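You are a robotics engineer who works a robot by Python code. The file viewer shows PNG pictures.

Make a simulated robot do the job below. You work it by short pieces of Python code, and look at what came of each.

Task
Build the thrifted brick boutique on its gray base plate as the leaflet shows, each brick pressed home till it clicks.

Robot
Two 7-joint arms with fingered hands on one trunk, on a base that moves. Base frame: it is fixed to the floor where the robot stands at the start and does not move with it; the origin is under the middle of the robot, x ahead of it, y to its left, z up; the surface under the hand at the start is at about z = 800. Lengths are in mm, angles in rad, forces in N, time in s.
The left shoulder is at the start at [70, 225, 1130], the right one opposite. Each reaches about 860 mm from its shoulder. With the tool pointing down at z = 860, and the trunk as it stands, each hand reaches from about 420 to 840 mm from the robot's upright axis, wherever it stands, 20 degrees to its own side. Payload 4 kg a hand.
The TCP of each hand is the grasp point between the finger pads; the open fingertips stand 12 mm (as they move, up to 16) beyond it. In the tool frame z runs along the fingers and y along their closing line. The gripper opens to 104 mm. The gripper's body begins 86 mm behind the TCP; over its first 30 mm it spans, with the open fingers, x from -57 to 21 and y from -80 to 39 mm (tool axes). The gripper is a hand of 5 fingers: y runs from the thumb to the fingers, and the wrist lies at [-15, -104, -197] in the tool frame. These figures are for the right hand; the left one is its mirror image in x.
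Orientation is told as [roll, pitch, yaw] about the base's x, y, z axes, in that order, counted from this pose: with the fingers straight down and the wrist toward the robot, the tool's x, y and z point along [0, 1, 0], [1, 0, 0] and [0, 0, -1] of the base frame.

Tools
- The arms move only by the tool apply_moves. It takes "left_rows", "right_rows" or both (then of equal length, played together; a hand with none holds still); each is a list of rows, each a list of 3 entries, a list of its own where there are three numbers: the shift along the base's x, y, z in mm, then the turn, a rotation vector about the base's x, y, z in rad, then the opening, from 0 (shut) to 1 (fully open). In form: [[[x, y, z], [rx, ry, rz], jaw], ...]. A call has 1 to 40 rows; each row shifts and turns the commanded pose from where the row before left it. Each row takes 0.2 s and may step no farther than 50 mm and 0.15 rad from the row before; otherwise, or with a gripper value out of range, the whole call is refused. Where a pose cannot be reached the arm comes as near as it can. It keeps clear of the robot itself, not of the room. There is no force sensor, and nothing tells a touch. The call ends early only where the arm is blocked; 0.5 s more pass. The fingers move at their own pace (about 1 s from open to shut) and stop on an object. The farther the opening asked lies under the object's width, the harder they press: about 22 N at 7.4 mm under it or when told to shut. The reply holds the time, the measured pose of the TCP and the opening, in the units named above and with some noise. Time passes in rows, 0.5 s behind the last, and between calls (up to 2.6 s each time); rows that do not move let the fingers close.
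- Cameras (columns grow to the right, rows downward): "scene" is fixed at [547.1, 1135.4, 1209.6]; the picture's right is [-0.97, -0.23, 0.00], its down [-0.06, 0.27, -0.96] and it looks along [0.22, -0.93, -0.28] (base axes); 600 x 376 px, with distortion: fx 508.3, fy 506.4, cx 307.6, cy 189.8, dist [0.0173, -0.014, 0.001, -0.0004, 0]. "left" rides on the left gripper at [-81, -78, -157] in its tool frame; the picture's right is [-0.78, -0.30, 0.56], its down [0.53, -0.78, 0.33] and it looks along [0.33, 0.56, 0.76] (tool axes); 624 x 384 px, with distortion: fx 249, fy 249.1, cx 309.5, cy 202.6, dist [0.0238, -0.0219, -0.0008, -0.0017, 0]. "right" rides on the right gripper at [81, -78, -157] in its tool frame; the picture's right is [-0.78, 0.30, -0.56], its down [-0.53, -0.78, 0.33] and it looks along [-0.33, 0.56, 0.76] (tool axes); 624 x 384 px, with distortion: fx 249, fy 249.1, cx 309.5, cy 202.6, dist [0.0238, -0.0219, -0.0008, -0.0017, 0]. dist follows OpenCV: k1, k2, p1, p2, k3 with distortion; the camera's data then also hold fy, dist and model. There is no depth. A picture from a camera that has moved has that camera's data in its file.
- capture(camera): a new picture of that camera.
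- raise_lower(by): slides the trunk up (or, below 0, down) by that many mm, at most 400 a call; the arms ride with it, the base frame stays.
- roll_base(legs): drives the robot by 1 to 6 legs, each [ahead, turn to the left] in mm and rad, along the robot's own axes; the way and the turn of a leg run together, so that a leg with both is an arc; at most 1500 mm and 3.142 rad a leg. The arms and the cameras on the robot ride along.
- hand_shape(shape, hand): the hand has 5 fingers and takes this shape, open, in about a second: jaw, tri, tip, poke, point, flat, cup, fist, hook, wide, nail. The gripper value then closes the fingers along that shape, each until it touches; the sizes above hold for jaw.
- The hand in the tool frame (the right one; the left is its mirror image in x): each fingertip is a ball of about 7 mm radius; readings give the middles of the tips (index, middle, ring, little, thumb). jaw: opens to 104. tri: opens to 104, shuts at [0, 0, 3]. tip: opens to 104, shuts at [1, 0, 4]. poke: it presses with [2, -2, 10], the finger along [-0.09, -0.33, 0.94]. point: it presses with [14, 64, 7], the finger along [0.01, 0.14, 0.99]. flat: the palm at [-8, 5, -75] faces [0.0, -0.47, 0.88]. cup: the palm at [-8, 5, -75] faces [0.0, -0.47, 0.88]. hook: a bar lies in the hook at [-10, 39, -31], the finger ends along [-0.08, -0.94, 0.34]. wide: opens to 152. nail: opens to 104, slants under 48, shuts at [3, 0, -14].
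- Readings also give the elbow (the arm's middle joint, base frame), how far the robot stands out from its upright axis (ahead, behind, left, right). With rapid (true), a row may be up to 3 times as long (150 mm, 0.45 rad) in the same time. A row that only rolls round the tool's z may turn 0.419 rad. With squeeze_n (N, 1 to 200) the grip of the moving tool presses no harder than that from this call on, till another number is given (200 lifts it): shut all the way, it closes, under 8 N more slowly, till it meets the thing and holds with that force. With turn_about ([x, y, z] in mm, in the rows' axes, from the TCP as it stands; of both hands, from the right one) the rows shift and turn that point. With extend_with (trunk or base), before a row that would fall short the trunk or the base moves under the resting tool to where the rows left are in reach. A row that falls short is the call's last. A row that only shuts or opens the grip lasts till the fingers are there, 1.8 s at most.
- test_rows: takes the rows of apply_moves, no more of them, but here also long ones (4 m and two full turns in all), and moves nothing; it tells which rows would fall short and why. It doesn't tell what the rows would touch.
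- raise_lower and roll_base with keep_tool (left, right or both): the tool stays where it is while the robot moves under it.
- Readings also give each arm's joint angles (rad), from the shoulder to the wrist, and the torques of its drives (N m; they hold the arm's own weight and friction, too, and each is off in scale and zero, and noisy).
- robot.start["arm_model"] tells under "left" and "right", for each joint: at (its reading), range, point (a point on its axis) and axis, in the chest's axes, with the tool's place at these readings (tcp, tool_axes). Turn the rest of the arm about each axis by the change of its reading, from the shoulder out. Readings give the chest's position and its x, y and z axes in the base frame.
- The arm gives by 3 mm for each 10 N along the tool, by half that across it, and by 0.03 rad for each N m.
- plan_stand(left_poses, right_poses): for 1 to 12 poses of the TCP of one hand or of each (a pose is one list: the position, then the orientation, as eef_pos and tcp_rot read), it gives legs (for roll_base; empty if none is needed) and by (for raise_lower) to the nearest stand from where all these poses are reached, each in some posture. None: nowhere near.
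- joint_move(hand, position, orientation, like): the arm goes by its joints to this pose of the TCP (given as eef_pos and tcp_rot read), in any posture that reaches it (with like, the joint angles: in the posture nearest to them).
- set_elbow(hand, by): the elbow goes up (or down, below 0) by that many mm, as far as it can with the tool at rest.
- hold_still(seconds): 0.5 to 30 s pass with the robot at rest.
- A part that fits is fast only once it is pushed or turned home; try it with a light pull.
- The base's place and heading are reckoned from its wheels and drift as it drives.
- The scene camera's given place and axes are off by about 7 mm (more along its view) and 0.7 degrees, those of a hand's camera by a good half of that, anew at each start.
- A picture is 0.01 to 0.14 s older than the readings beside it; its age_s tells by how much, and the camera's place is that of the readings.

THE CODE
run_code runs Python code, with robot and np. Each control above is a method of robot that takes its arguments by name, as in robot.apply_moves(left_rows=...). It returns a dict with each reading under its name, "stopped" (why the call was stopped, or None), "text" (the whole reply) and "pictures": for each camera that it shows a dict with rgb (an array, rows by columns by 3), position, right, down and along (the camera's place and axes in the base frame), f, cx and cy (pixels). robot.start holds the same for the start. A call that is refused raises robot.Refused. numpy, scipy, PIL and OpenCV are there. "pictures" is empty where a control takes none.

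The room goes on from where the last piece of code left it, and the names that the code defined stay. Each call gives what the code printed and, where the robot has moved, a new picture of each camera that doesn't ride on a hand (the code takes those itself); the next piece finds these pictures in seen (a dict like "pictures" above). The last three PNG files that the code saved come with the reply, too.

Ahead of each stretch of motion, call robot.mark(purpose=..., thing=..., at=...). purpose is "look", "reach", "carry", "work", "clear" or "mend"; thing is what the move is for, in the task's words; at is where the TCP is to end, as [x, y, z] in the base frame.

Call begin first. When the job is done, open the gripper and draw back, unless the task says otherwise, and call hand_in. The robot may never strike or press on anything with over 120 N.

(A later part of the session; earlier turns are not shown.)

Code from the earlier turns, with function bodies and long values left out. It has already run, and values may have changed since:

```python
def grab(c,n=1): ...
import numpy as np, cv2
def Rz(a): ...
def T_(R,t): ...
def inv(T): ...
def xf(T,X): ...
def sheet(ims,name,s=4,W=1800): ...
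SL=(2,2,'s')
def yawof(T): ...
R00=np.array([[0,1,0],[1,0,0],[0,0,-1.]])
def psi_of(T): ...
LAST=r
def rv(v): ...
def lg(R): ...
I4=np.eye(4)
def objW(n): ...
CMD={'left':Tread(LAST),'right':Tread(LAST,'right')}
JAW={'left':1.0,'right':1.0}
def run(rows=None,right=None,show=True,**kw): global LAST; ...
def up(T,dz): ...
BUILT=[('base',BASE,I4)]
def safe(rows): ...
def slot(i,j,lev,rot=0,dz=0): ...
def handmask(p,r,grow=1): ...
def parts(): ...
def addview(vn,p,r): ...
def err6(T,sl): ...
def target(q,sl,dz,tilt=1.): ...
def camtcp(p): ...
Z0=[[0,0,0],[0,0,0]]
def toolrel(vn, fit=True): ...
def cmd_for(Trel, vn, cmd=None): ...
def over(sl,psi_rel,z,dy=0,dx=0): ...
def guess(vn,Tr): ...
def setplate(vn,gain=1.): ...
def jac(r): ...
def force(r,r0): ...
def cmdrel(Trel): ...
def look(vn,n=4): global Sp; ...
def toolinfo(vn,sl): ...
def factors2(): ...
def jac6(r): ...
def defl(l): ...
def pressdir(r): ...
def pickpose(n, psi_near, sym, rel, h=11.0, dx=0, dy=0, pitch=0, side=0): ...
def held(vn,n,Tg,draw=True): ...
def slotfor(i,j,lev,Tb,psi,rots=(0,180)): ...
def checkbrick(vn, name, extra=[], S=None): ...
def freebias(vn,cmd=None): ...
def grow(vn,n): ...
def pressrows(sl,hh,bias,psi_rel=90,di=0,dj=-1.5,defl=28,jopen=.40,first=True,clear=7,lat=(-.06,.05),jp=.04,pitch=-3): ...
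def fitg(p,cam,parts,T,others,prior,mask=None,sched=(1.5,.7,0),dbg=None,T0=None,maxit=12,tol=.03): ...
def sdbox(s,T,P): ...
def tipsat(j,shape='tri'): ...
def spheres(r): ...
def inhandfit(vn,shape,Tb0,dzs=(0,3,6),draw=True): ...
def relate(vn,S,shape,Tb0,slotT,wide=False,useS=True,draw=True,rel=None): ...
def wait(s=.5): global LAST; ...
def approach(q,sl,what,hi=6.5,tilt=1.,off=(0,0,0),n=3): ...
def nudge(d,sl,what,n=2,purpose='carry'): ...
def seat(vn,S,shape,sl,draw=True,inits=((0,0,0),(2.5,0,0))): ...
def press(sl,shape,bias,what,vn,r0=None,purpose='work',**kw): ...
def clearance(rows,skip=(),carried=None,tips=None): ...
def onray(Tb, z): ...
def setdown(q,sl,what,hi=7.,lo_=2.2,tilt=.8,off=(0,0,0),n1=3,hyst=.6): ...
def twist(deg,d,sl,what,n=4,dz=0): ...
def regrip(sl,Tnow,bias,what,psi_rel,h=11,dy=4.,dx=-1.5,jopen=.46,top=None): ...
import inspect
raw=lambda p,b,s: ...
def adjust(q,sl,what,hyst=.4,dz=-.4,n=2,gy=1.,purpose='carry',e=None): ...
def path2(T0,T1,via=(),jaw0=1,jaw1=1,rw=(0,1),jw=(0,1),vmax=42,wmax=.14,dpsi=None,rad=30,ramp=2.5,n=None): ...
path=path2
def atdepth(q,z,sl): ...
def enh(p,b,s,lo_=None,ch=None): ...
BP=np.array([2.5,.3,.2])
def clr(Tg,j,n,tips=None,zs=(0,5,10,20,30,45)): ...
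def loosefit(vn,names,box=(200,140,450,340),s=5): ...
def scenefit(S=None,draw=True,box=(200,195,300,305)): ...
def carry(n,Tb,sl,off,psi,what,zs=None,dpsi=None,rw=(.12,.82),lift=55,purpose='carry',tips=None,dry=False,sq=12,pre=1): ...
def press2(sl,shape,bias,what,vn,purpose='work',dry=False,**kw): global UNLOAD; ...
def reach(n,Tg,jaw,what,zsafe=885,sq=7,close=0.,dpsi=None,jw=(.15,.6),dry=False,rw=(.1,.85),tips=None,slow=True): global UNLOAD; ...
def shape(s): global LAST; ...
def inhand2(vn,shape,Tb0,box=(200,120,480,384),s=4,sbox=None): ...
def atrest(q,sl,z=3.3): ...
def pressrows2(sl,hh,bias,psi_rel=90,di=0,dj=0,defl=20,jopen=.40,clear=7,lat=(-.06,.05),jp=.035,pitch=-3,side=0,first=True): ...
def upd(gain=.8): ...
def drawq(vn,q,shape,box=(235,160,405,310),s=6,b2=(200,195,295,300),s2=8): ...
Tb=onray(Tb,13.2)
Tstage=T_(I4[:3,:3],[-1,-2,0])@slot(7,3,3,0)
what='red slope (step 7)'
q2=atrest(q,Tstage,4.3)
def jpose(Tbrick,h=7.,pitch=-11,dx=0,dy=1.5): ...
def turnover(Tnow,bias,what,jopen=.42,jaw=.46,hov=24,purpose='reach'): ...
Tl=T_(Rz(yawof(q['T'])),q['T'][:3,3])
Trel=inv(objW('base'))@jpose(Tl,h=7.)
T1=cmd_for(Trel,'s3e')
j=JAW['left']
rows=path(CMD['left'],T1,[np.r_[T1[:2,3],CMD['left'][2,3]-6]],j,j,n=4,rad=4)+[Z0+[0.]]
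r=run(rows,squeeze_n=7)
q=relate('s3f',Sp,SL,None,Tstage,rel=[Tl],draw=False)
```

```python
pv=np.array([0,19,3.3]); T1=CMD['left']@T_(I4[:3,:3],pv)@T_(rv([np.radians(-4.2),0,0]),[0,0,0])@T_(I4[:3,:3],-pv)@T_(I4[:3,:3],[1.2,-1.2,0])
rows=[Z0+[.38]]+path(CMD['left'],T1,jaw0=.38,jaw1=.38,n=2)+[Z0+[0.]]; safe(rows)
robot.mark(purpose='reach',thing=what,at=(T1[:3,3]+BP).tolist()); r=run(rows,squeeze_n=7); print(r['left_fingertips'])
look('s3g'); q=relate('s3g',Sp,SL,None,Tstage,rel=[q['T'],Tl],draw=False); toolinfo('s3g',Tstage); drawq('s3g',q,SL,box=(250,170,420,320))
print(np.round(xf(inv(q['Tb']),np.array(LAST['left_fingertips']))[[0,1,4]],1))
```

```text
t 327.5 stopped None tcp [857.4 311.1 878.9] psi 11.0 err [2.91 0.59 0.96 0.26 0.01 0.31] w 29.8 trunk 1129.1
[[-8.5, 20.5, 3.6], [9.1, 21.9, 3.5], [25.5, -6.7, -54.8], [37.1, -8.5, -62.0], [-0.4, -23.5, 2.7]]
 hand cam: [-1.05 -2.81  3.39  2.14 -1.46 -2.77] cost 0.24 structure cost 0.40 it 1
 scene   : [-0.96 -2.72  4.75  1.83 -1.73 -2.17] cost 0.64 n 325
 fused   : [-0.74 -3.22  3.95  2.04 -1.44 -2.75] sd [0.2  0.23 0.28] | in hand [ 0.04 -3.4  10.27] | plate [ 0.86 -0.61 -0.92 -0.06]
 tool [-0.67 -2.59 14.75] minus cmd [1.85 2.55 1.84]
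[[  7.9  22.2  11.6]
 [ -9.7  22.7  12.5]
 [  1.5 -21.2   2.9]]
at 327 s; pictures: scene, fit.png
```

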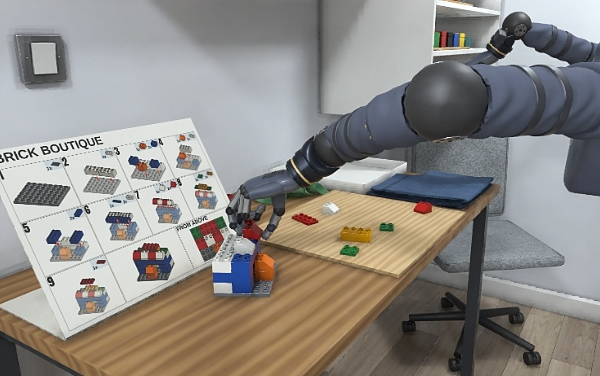

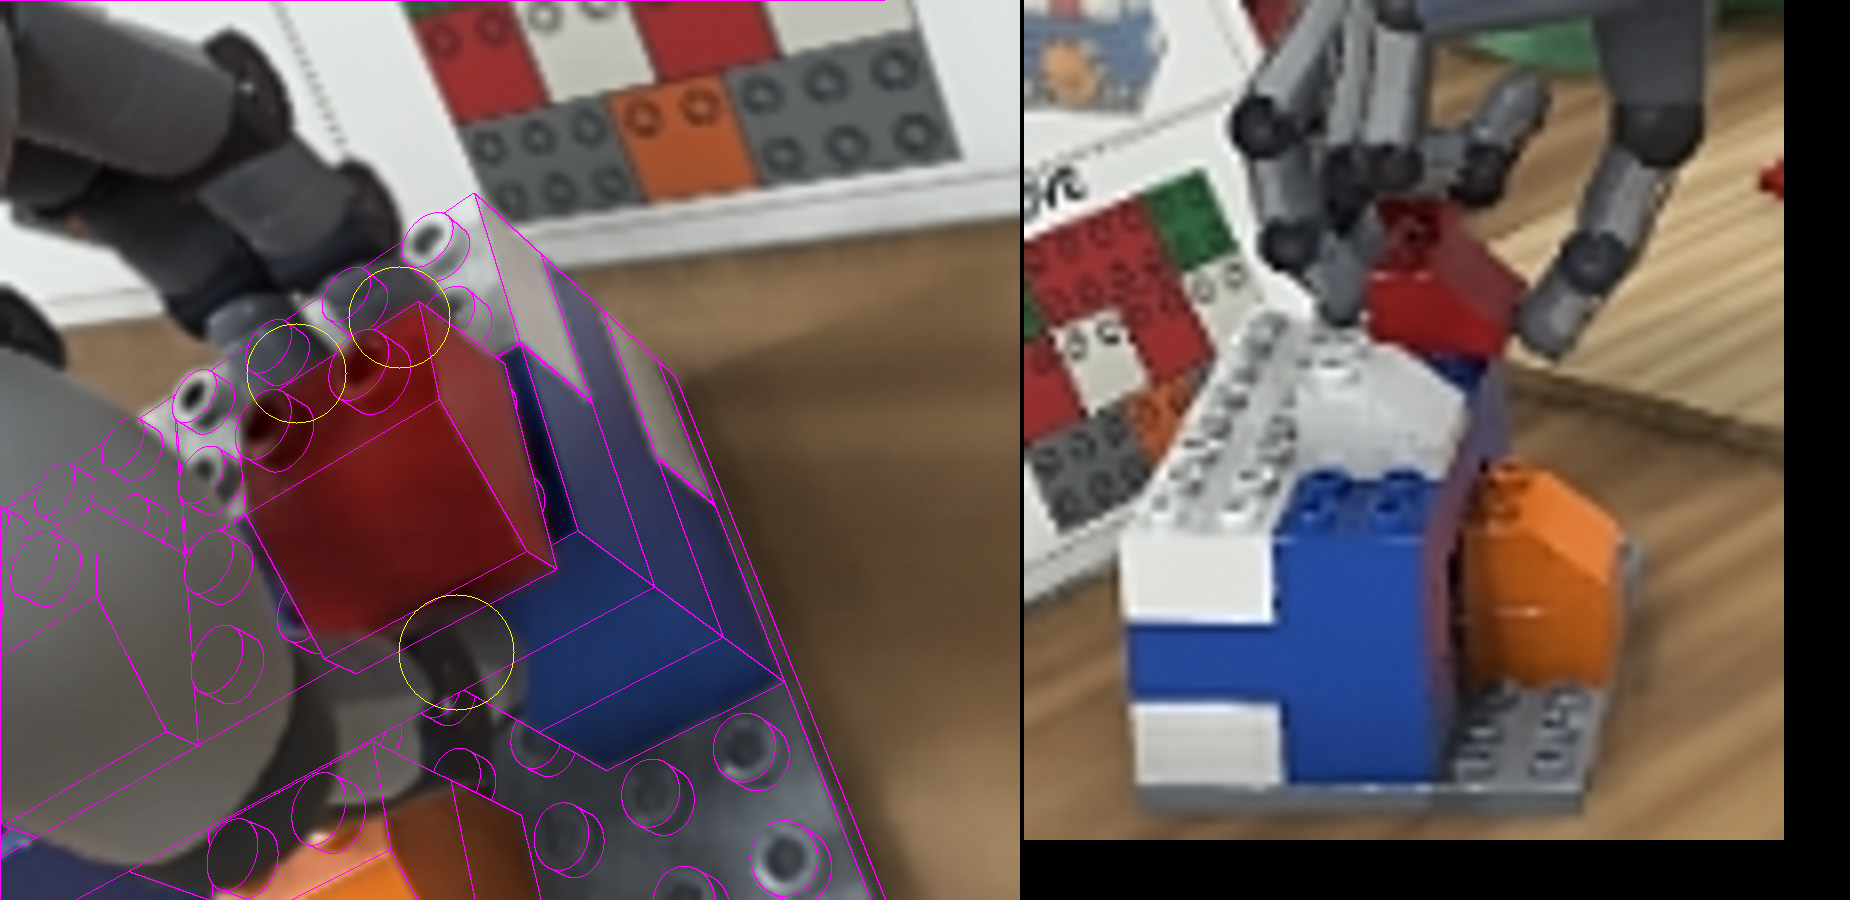

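```python
j=JAW['left']; rows=[Z0+[j]]+[[[0,0,d],[0,0,0],j] for d in(2.,3.5,3.5)]; safe(rows)
robot.mark(purpose='carry',thing=what,at=(up(CMD['left'],9)[:3,3]+BP).tolist()); r=run(rows,squeeze_n=8); print(r['left_fingertips'])
Tb0=q['Tb']; look('s3h'); q=relate('s3h',Sp,SL,Tb0,Tstage,draw=False); drawq('s3h',q,SL,box=(250,170,420,320))
print(np.round(xf(inv(q['Tb']),np.array(LAST['left_fingertips']))[[0,1,4]],1),'turn',np.degrees(lg(q['Tb'][:3,:3]@Tb0[:3,:3].T)))
```

```text
t 328.8 stopped None tcp [855.8 310.5 886.3] psi 10.9 err [ 1.31 -0.01 -0.64  0.28 -0.1   0.2 ] w 28.5 trunk 1129.1
[[-8.5, 20.5, 3.6], [9.3, 21.4, 3.7], [25.0, -5.9, -64.7], [36.8, -6.7, -71.1], [0.0, -22.6, 3.1]]
 hand cam: [-0.84 -1.72 11.86  3.84  0.89 -1.45] cost 0.30 structure cost 0.42 it 0
 scene   : [-0.81 -1.77 12.63  3.94  0.3  -1.34] cost 0.61 n 316
 fused   : [-0.64 -1.98 12.22  3.84  0.89 -1.45] sd [0.18 0.22 0.28] | in hand [ 0.17 -2.06 10.23] | plate [ 1.84 -0.1  -0.44 -0.08]
[[  8.1  21.   11. ]
 [ -9.7  21.5  10.8]
 [  0.6 -21.5   3. ]] turn [-1.8   2.53 -0.79]
at 329 s; pictures: scene, fit.png
```

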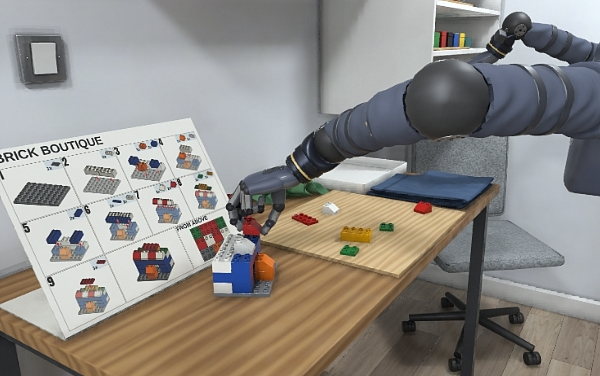

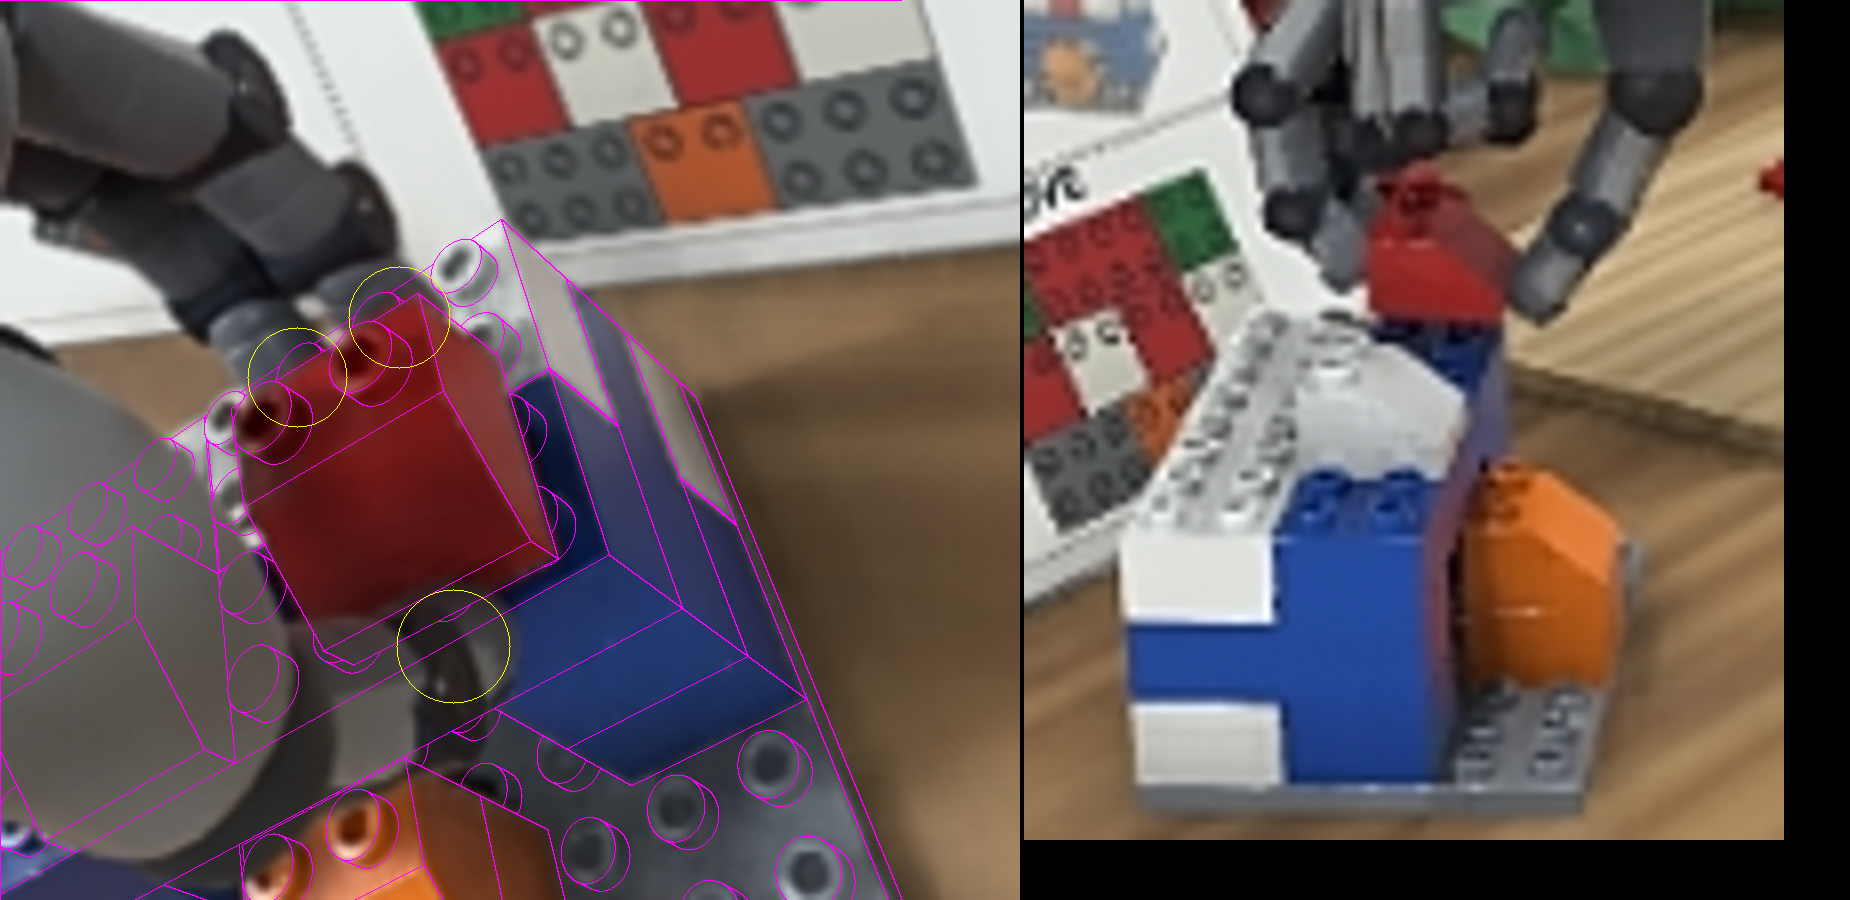

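```python
_src=inspect.getsource(carry).replace("sq=12,pre=1","sq=12,pre=1,vmax=34").replace("vmax=34)+","vmax=vmax)+"); exec(_src)
Tb=q['Tb']; Tslot=slot(1,3,3,0); BIAS=np.array([1.8,1.5,.3])
zs=(objW('base')@up(Tslot,40)@inv(Tb))[2,3]
r=carry('rs1',Tb,Tslot,[-6,0,14],13,what,zs=zs,lift=zs-CMD['left'][2,3]-3,pre=0,sq=8,vmax=20)
look('s3i'); q=relate('s3i',Sp,SL,Tb,Tslot,wide=True,draw=False); toolinfo('s3i',Tslot); drawq('s3i',q,SL,box=(250,160,420,310))
print(np.round(xf(inv(q['Tb']),np.array(LAST['left_fingertips']))[[0,1,4]],1))
```

```text
hover psi 12.5
 clearance {'leaflet': 85.5, 'built w5': 9.6, 'built w4': 11.5, 'built b28': 7.2, 'built ws2': 5.2}
t 331.5 stopped None tcp [842.7 412.5 888.3] psi 12.6 err [ 2.99  2.2  -0.87  0.49 -0.21  0.15] w 25.9 trunk 1131.3
12 rows; tips [[-8.8, 20.9, 4.5], [9.3, 21.4, 3.7], [25.6, -5.1, -65.9], [36.8, -6.7, -71.1], [0.5, -21.2, 3.6]]
 hand cam: [-8.97  1.7  13.36  0.18  0.39 -0.41] cost 0.22 structure cost 0.38 it 1
 scene   : [-8.79  0.98 14.4   1.08  0.46  0.46] cost 0.54 n 395
 fused   : [-8.49  1.1  14.2   0.35  0.43 -0.35] sd [0.16 0.19 0.24] | in hand [ 0.65 -2.7  10.65] | plate [ 2.4   0.27  0.49 -0.12]
 tool [-7.85  1.6  25.18] minus cmd [2.96 3.66 1.04]
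[[  8.6  22.2  10.8]
 [ -9.5  22.   11.5]
 [  0.8 -19.5   3.3]]
at 332 s; pictures: scene, fit.png
```

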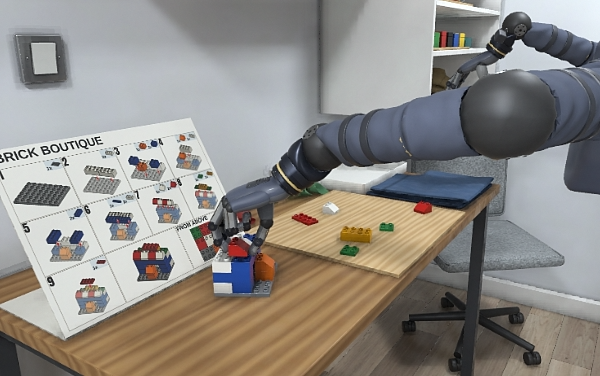

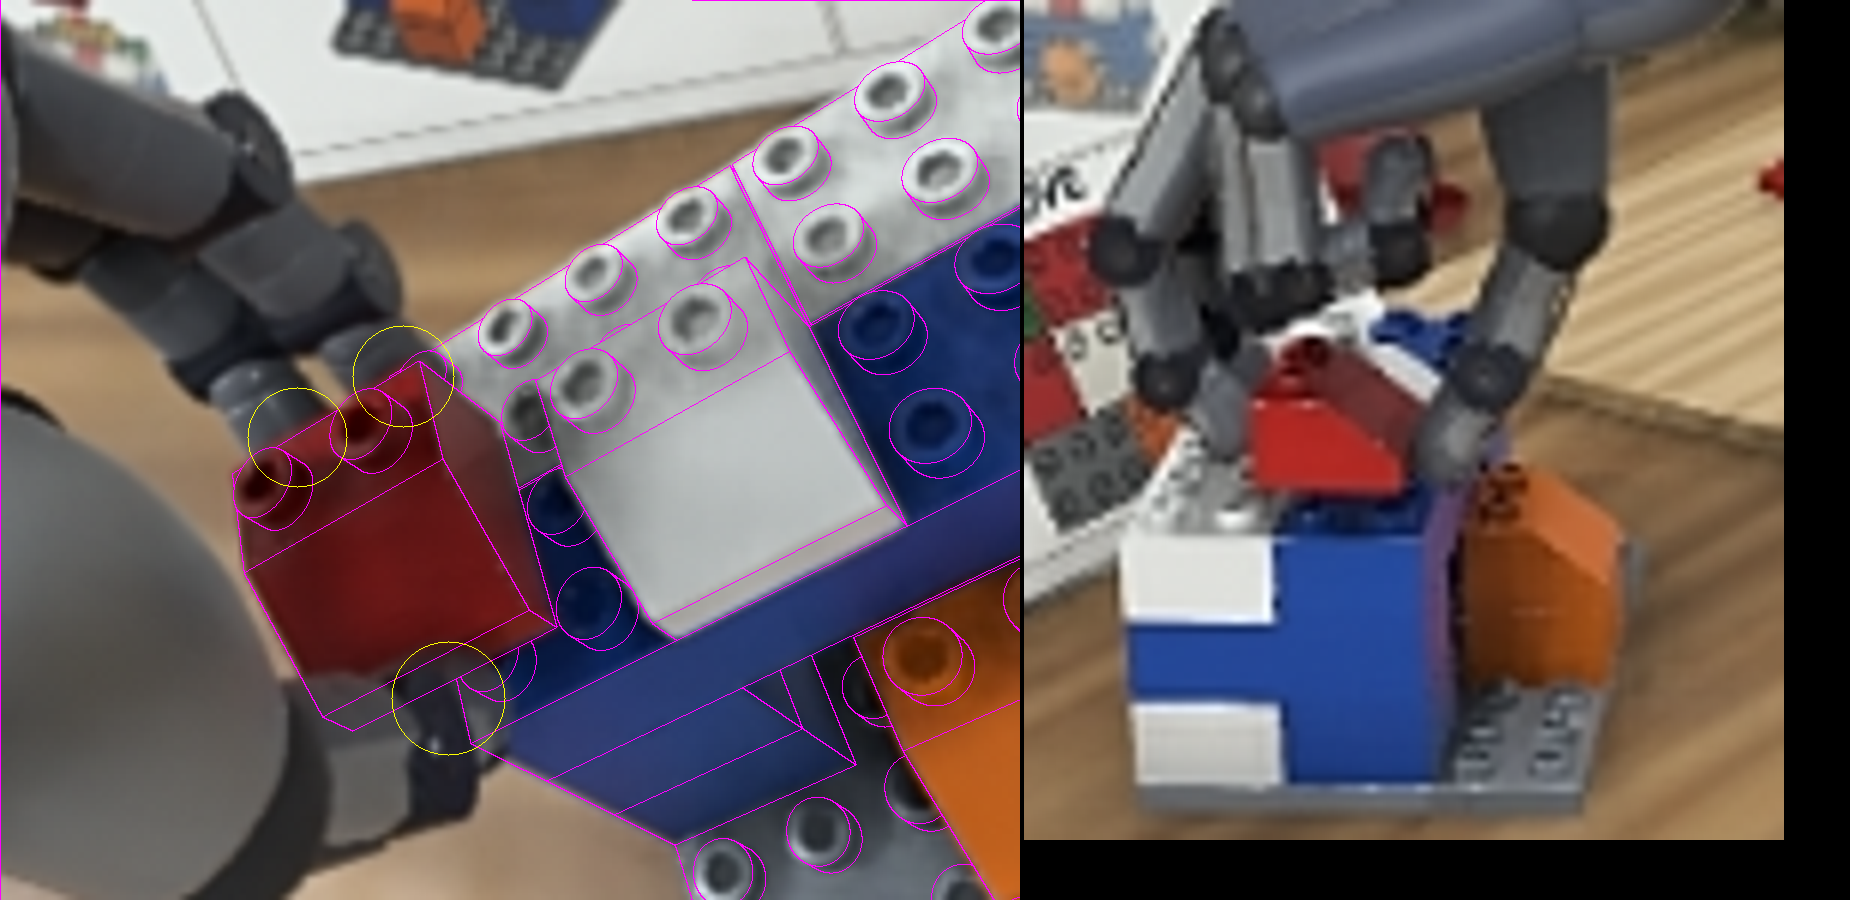

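```python
setplate('s3i',.3)
r=setdown(q,Tslot,what,tilt=.7,lo_=2.5,hyst=.3,off=(0,.7,0))
look('s3j'); q=relate('s3j',Sp,SL,q['Tb'],Tslot,draw=False); toolinfo('s3j',Tslot); q2=atrest(q,Tslot); drawq('s3j',q,SL,box=(250,160,420,310))
```

```text
t 332.8 stopped None tcp [843.3 403.9 877.8] psi 13.1 err [ 2.05  2.24  0.33  0.51 -0.22  0.27] w 27.1 trunk 1131.4
 hand cam: [-1.2   1.09  2.49 -1.3  -0.17  1.04] cost 0.25 structure cost 0.40 it 1
 scene   : [-1.14  0.33  4.55  1.13 -0.2   0.8 ] cost 0.49 n 370
 fused   : [-0.4   0.33  3.86 -0.32 -0.18  0.7 ] sd [0.19 0.2  0.24] | in hand [ 0.3  -2.53 10.35] | plate [ 1.76 -0.05 -1.03 -0.24]
 tool [-0.18  0.77 14.51] minus cmd [2.34 3.93 2.08]
 at rest height [-0.7   0.71  3.3  -0.32 -0.18  0.7 ] in hand [ 0.59 -2.26 10.98]
at 333 s; pictures: scene, fit.png
```

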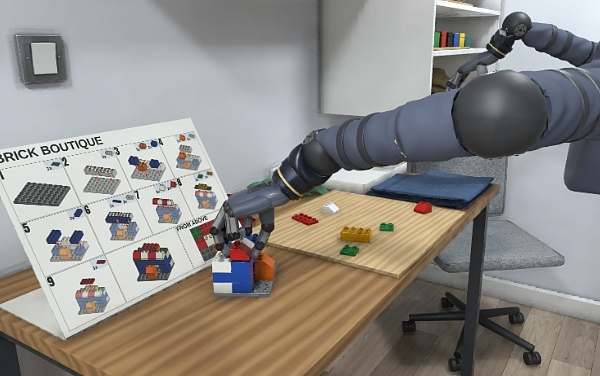

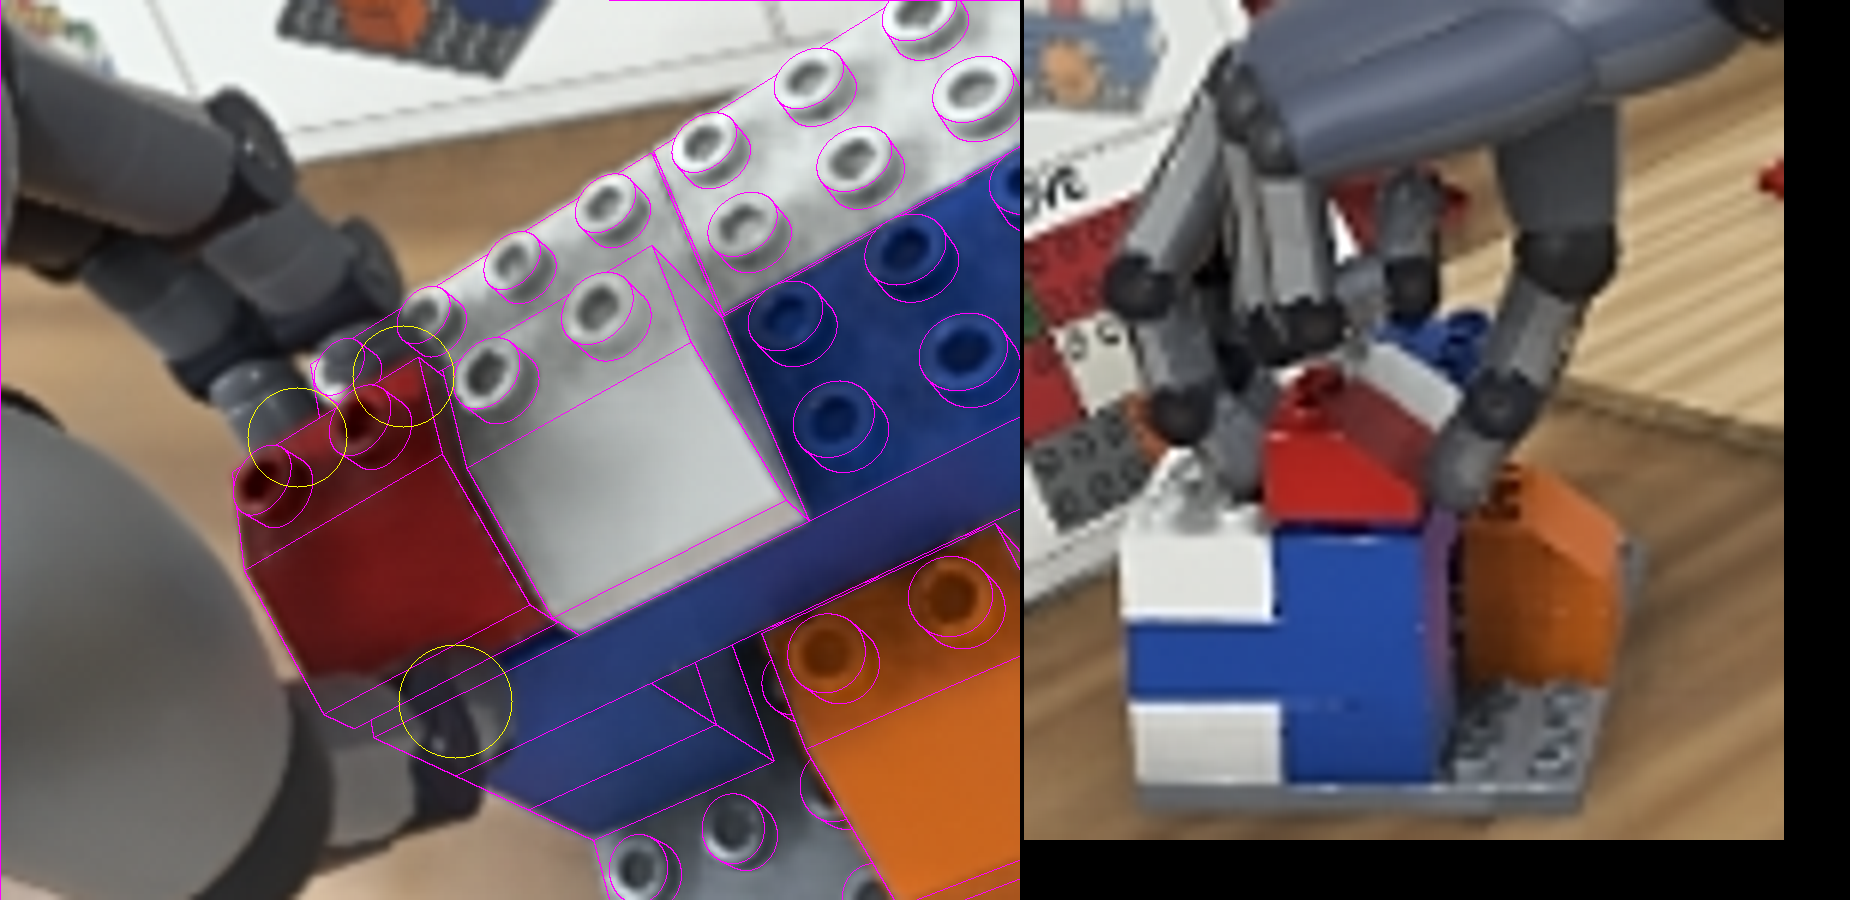

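```python
r=adjust(q,Tslot,what,hyst=.3,dz=-.7,e=[-.55,.5,0,0,0,.7])
look('s3k'); q=relate('s3k',Sp,SL,q['Tb'],Tslot,draw=False); toolinfo('s3k',Tslot); q2=atrest(q,Tslot); drawq('s3k',q,SL,box=(250,160,420,310))
```

```text
t 333.3 stopped None tcp [842.2 402.4 878.6] psi 12.7 err [ 1.46  1.59  1.83  0.51 -0.23  0.51] w 26.9 trunk 1131.3
 hand cam: [-1.07  0.79  1.97 -0.7   0.78  0.45] cost 0.22 structure cost 0.38 it 1
 scene   : [-0.87 -0.17  3.94  0.6   0.77  0.18] cost 0.47 n 369
 fused   : [-0.23 -0.11  3.39 -0.18  0.69  0.21] sd [0.19 0.2  0.24] | in hand [ 0.53 -2.21 10.04] | plate [ 0.92 -0.23 -0.59 -0.14]
 tool [ 0.23  0.05 13.67] minus cmd [2.23 4.25 1.93]
 at rest height [-0.28 -0.05  3.3  -0.18  0.69  0.21] in hand [ 0.57 -2.16 10.14]
at 333 s; pictures: scene, fit.png
```

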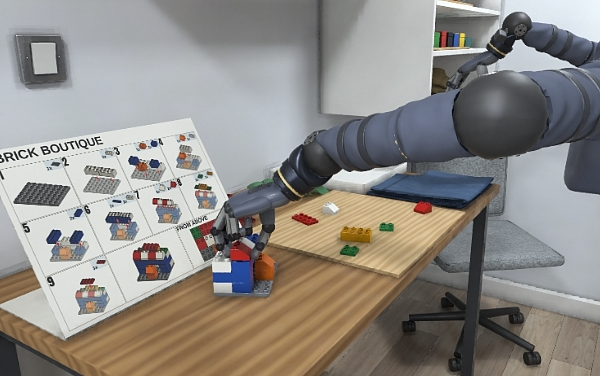

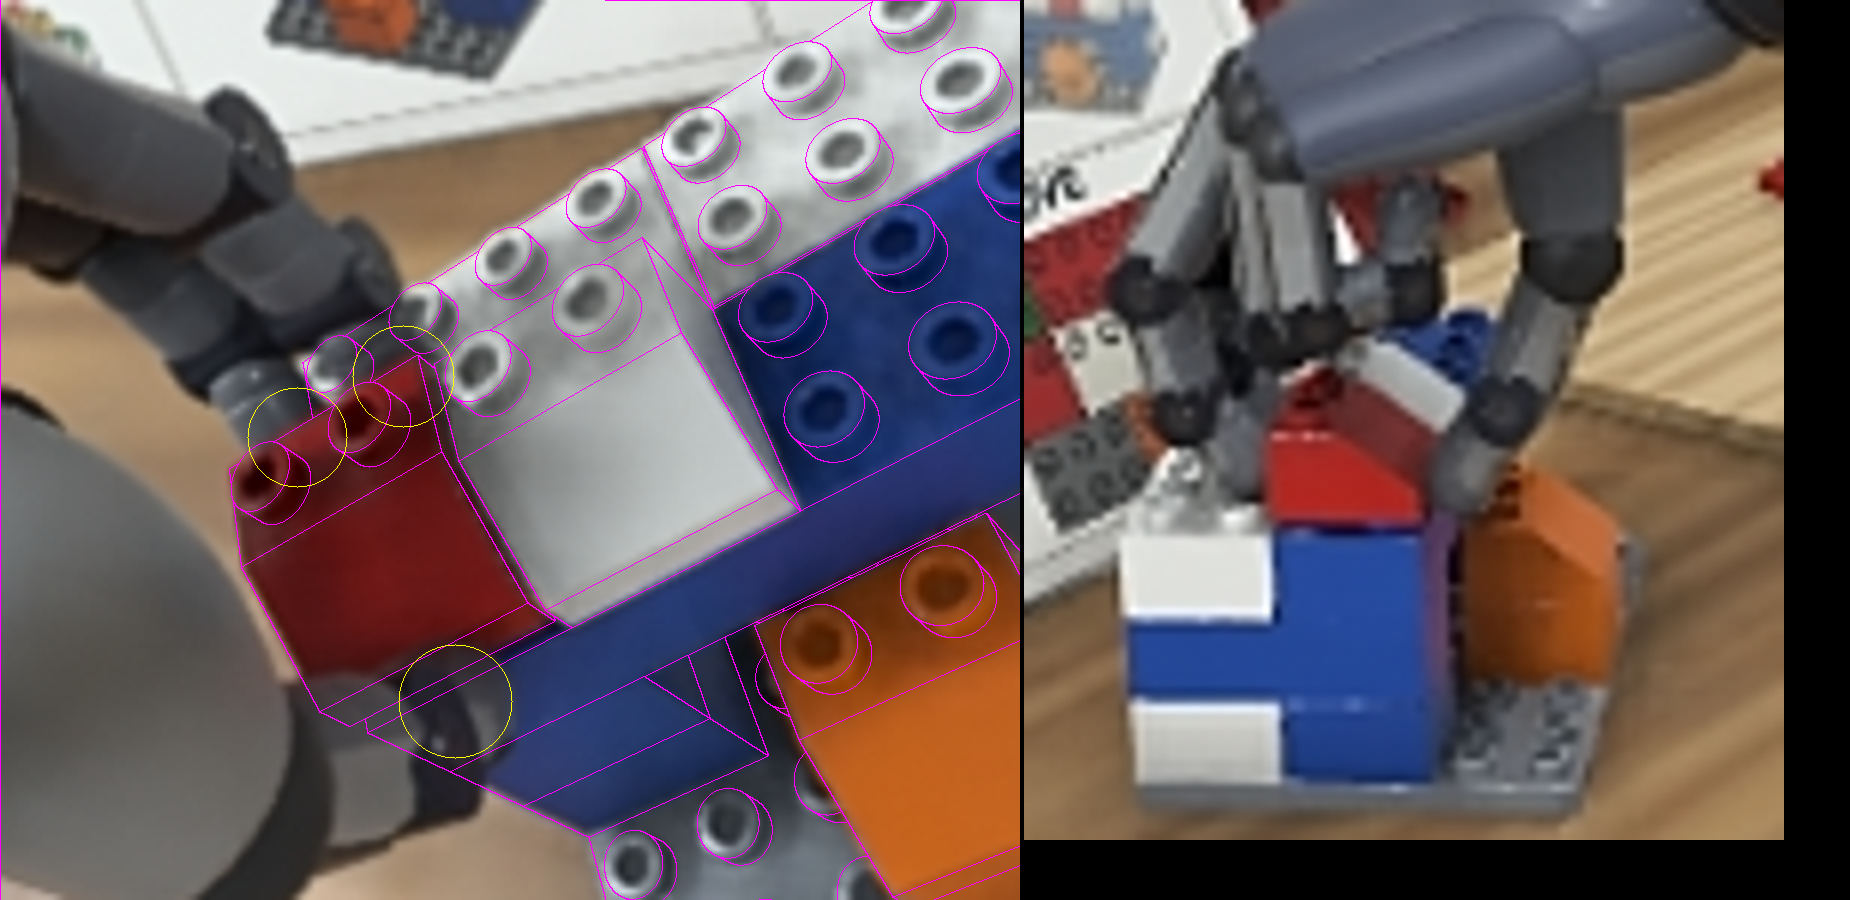

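```python
setplate('s3k',.3); bias=np.array([2.4,2.4,1.3])
e=press2(Tslot,SL,bias,what,'s3l',psi_rel=90,di=-1.2,dj=-2.0,defl=21,pitch=-10,jp=.03,jopen=.42)
```

```text
t 338.6 stopped None tcp [841.6 404.5 897. ] psi 11.7 err [ 4.56  0.07 21.8  -0.08 -2.15  0.47] w 4.1 trunk 1131.3
 tips [[-8.3, 4.9, 3.5], [8.3, 7.7, 3.9]] [0.6, -9.4, 3.2] force [-2.13  6.06 30.55]
 seat (hand cam): z -0.79 tilt -5.8 -1.1 corners [ 0.5  -2.68  1.11 -2.08] cost 0.24 n 1142 structure 0.39 plate [1.09 0.36 0.85 0.18]
 seat (scene)   : z 0.42 tilt -0.7 0.9 n 410
 tool [-1.99 -1.56 32.19] minus cmd [ 3.94  2.21 22.03]
at 339 s; pictures: scene, fit.png
```

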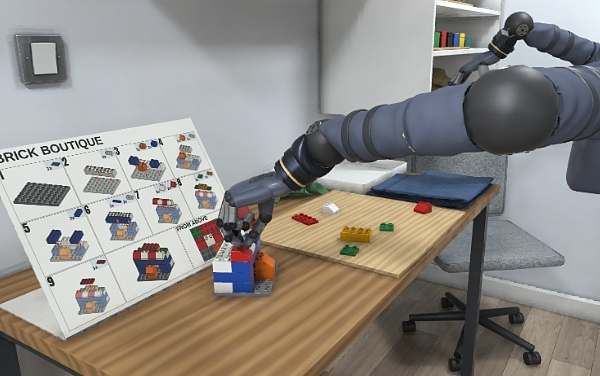

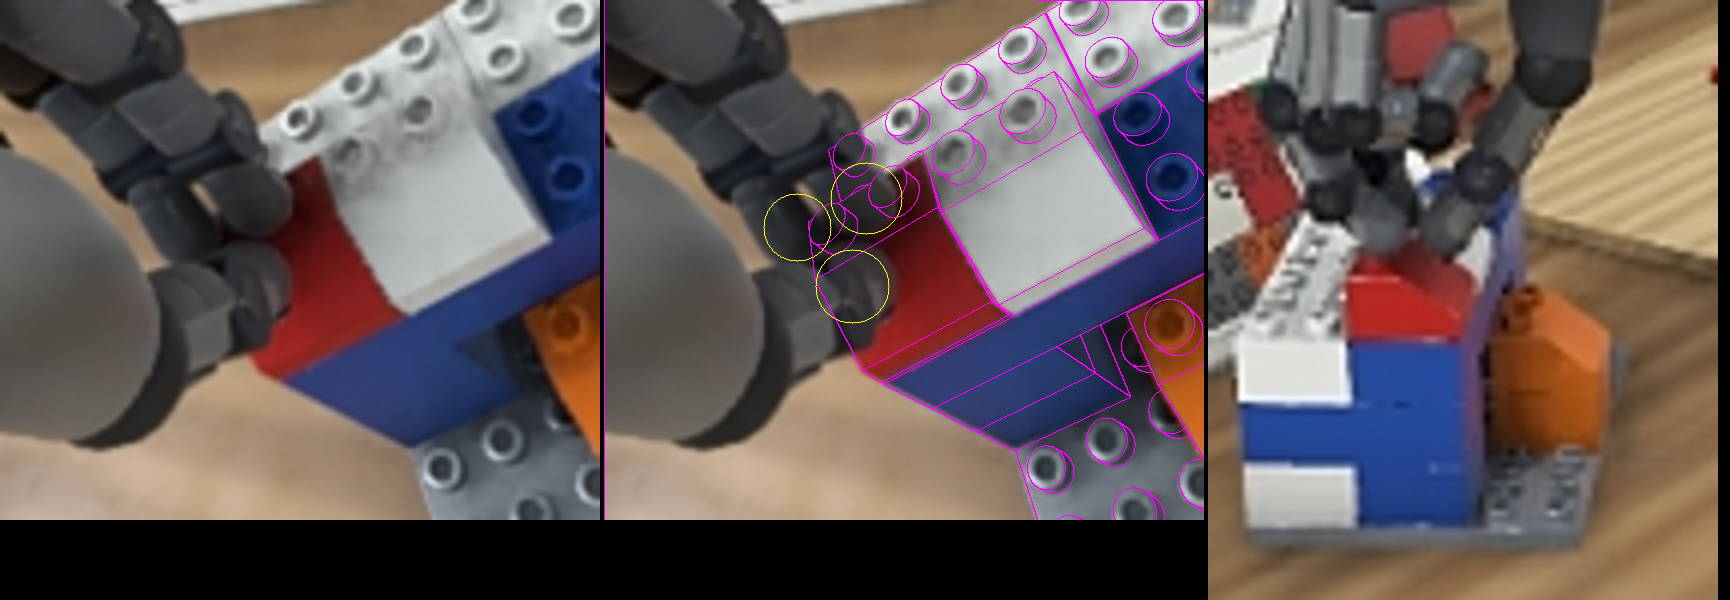

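```python
p=grab('left',12); S=grab('scene',12)
sheet([raw(p,(300,205,390,285),10),raw(S,(222,240,262,275),22)],'fit.png',1,W=1850)
```

```text
at 339 s; pictures: fit.png
```

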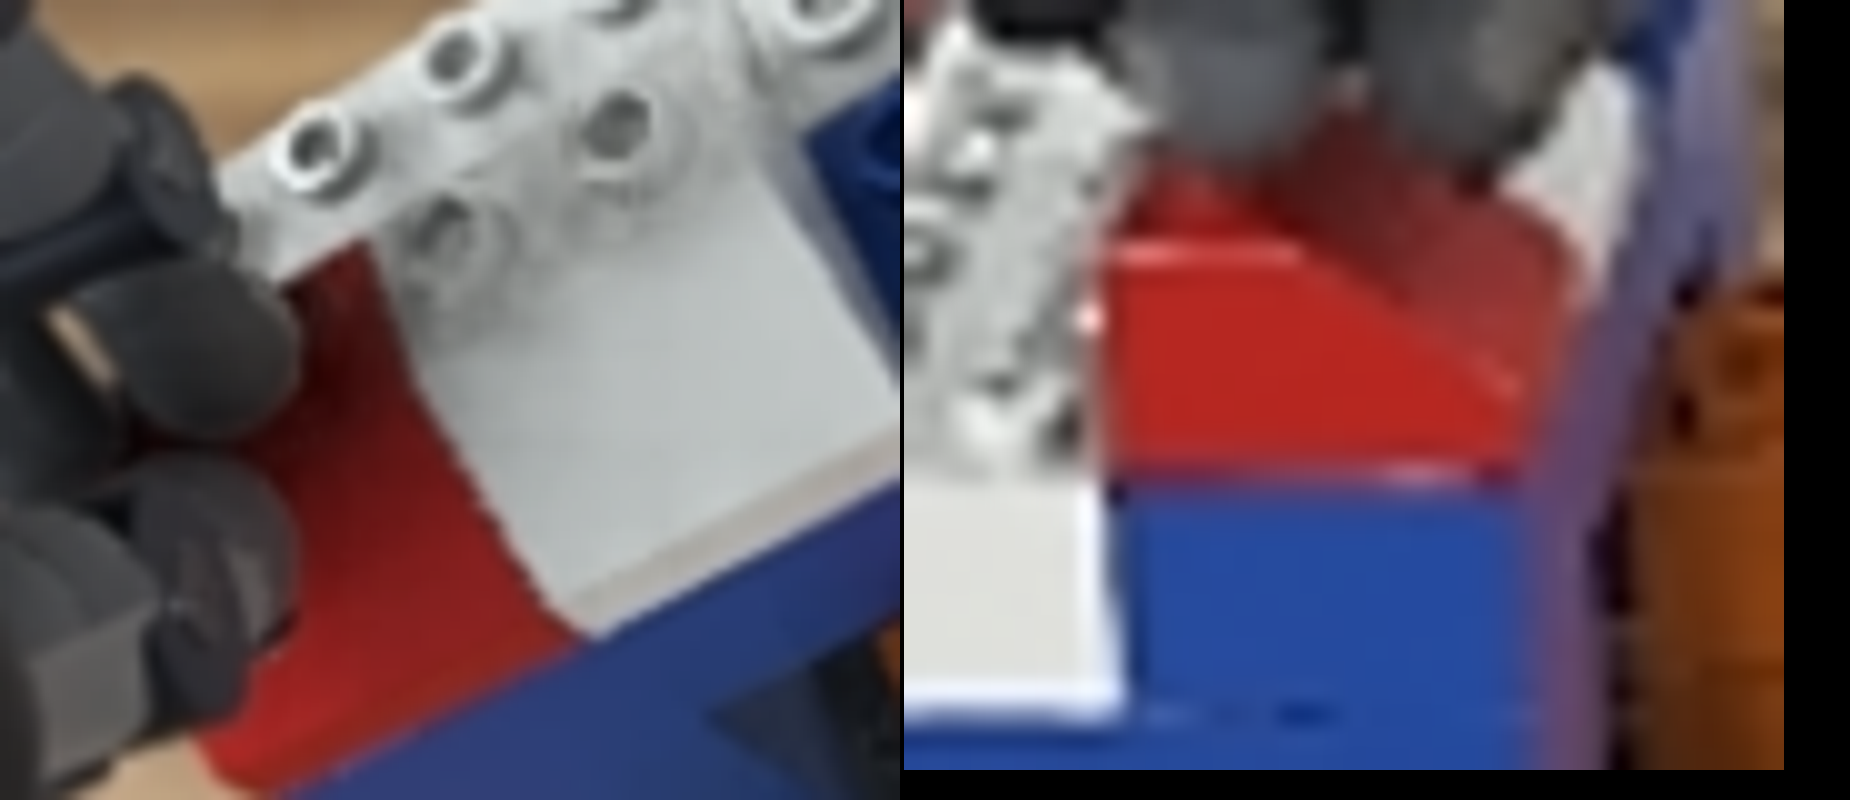

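```python
BUILT.append(('rs1',SL,Tslot)); setplate('s3l',.3)
Tg=pickpose('rs2',-38,180,0,h=10,dx=-3,dy=1.5); print(psi_of(Tg),clr(Tg,.47,'rs2'))
Tstage=T_(I4[:3,:3],[2,-1.5,0])@slot(7,3,3,0); Tb_=inv(Tg)@objW('rs2'); Tw=objW('base')@up(Tstage,4.3)@inv(Tb_); print('stage psi',psi_of(Tw))
for j in(.2,.38,.42):
    P,R=spheres(tipsat(j)); print(j,{n:round(float((sdbox(s,objW('base')@t,xf(Tw,P))-R).min()),1) for n,s,t in BUILT if n in('ws2','w4','b28')})
rows=path(CMD['left'],up(Tg,110),dpsi=psi_of(Tg)-psi_of(CMD['left']),n=5)+path(up(Tg,110),Tg,n=2)+path(Tg,up(Tg,100),n=2)+path(up(Tg,100),up(Tw,50),dpsi=psi_of(Tw)-psi_of(Tg),n=14)+path(up(Tw,50),Tw,n=2)
print(robot.test_rows(left_rows=rows)['text'])
```

```text
-36.403176075140465 {}
stage psi 101.17112315739317
0.2 {'w4': 4.4, 'b28': 2.9, 'ws2': 11.0}
0.38 {'w4': 4.4, 'b28': 2.9, 'ws2': 3.6}
0.42 {'w4': 4.4, 'b28': 2.9, 'ws2': 1.6}
every row is in reach
left fingertips at the last pose, as now bent (base frame): [[872.0, 319.0, 879.0], [855.0, 317.0, 879.0], [843.0, 301.0, 937.0], [832.0, 297.0, 945.0], [867.0, 304.0, 879.0]]
at 339 s; pictures: scene
```

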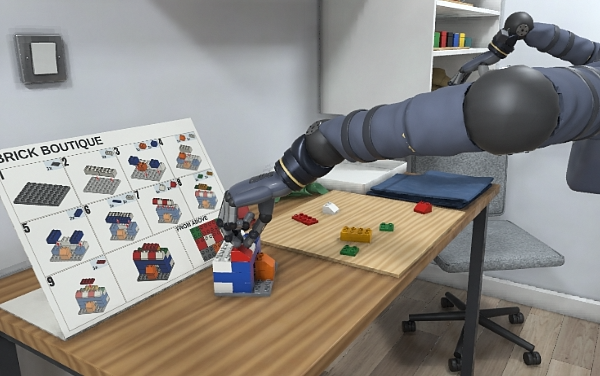

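```python
r=reach('rs2',Tg,.47,'red slope (step 7)',zsafe=942,sq=7)
Tb=held('s4a','rs2',Tg); print(np.round(xf(inv(Tb),np.array(LAST['left_fingertips']))[[0,1,4]],1))
```

```text
clearance {'leaflet': 139.3, 'built ws2': 9.4}
t 345.5 stopped None tcp [556.5 -87.8 822.7] psi -35.9 err [ 1.66  0.2  -0.16  0.1  -0.35  0.48] w 27.4 trunk 1128.6
25 rows; tips [[-8.1, 20.2, 3.8], [8.4, 18.5, 4.1], [24.7, -6.6, -58.5], [36.1, -7.2, -64.9], [-0.9, -23.1, 2.9]]
 in hand [ 2.28 -1.84 13.29] turn [ 0.08  0.15 -1.26] planned [ 3.  -1.5 13.3] cost 0.18
[[-21.8  10.8   9.5]
 [-20.5  -5.7   9.2]
 [ 21.3   2.7  10.4]]
at 345 s; pictures: scene, fit.png
```

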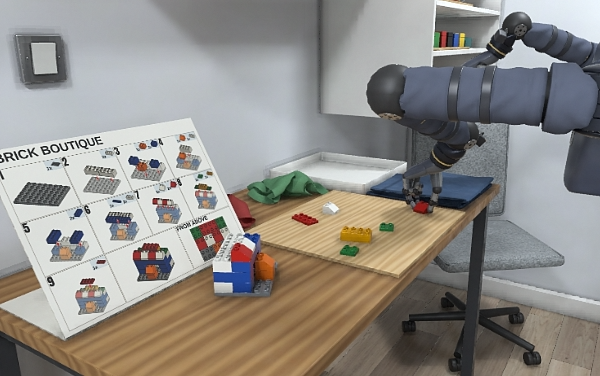

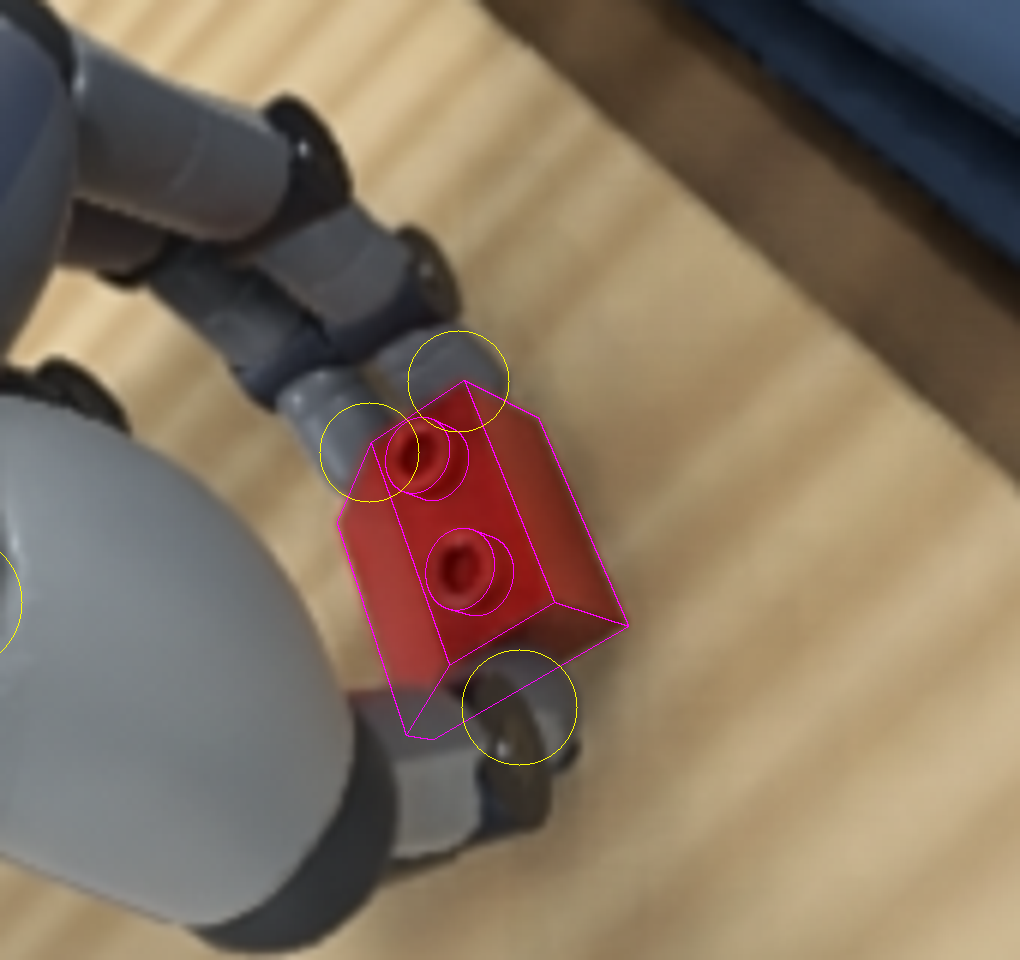

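```python
upd(); Tb=onray(Tb,12.8); Tstage=T_(I4[:3,:3],[3,-1.5,0])@slot(7,3,3,0); BIAS=np.array([1.,2.3,.8])
r=carry('rs2',Tb,Tstage,[1,0,14],103,what,rw=(.08,.82))
look('s4b'); q=relate('s4b',Sp,SL,Tb,Tstage,wide=True,draw=False,useS=False); toolinfo('s4b',Tstage); drawq('s4b',q,SL); q2=atdepth(q,13,Tstage)
```

```text
scene: plate moved [-0.98 -0.78 -0.23 -0.04  0.02  0.27] cost 0.64
 plate [851.5  358.51] -78.61427256508027
 hover psi 100.1
 clearance {'leaflet': 65.1, 'built w4': 9.4, 'built b28': 8.8}
t 351.8 stopped None tcp [862.5 309.5 890.6] psi 100.3 err [ 1.64  1.95 -0.44  0.06  0.45  0.14] w 25.2 trunk 1128.2
30 rows; tips [[-8.8, 19.3, 4.0], [9.1, 17.3, 3.9], [24.7, -3.4, -65.9], [37.2, -5.4, -71.2], [0.7, -22.5, 3.2]]
 hand cam: [-1.72  0.4  14.71  1.1   0.03 -0.1 ] cost 0.27 structure cost 0.62 it 2
 fused   : [-1.71  0.4  14.71  1.1   0.02 -0.1 ] sd [0.43 0.46 0.9 ] | in hand [ 1.39 -2.65 12.78] | plate [ 2.91  1.01 -0.99  0.07]
 tool [-4.32  1.9  27.49] minus cmd [0.19 5.54 1.48]
 at depth 13 [-1.81  0.3  14.49  1.1   0.02 -0.1 ] [ 1.49 -2.56 13.  ]
at 352 s; pictures: scene, fit.png
```

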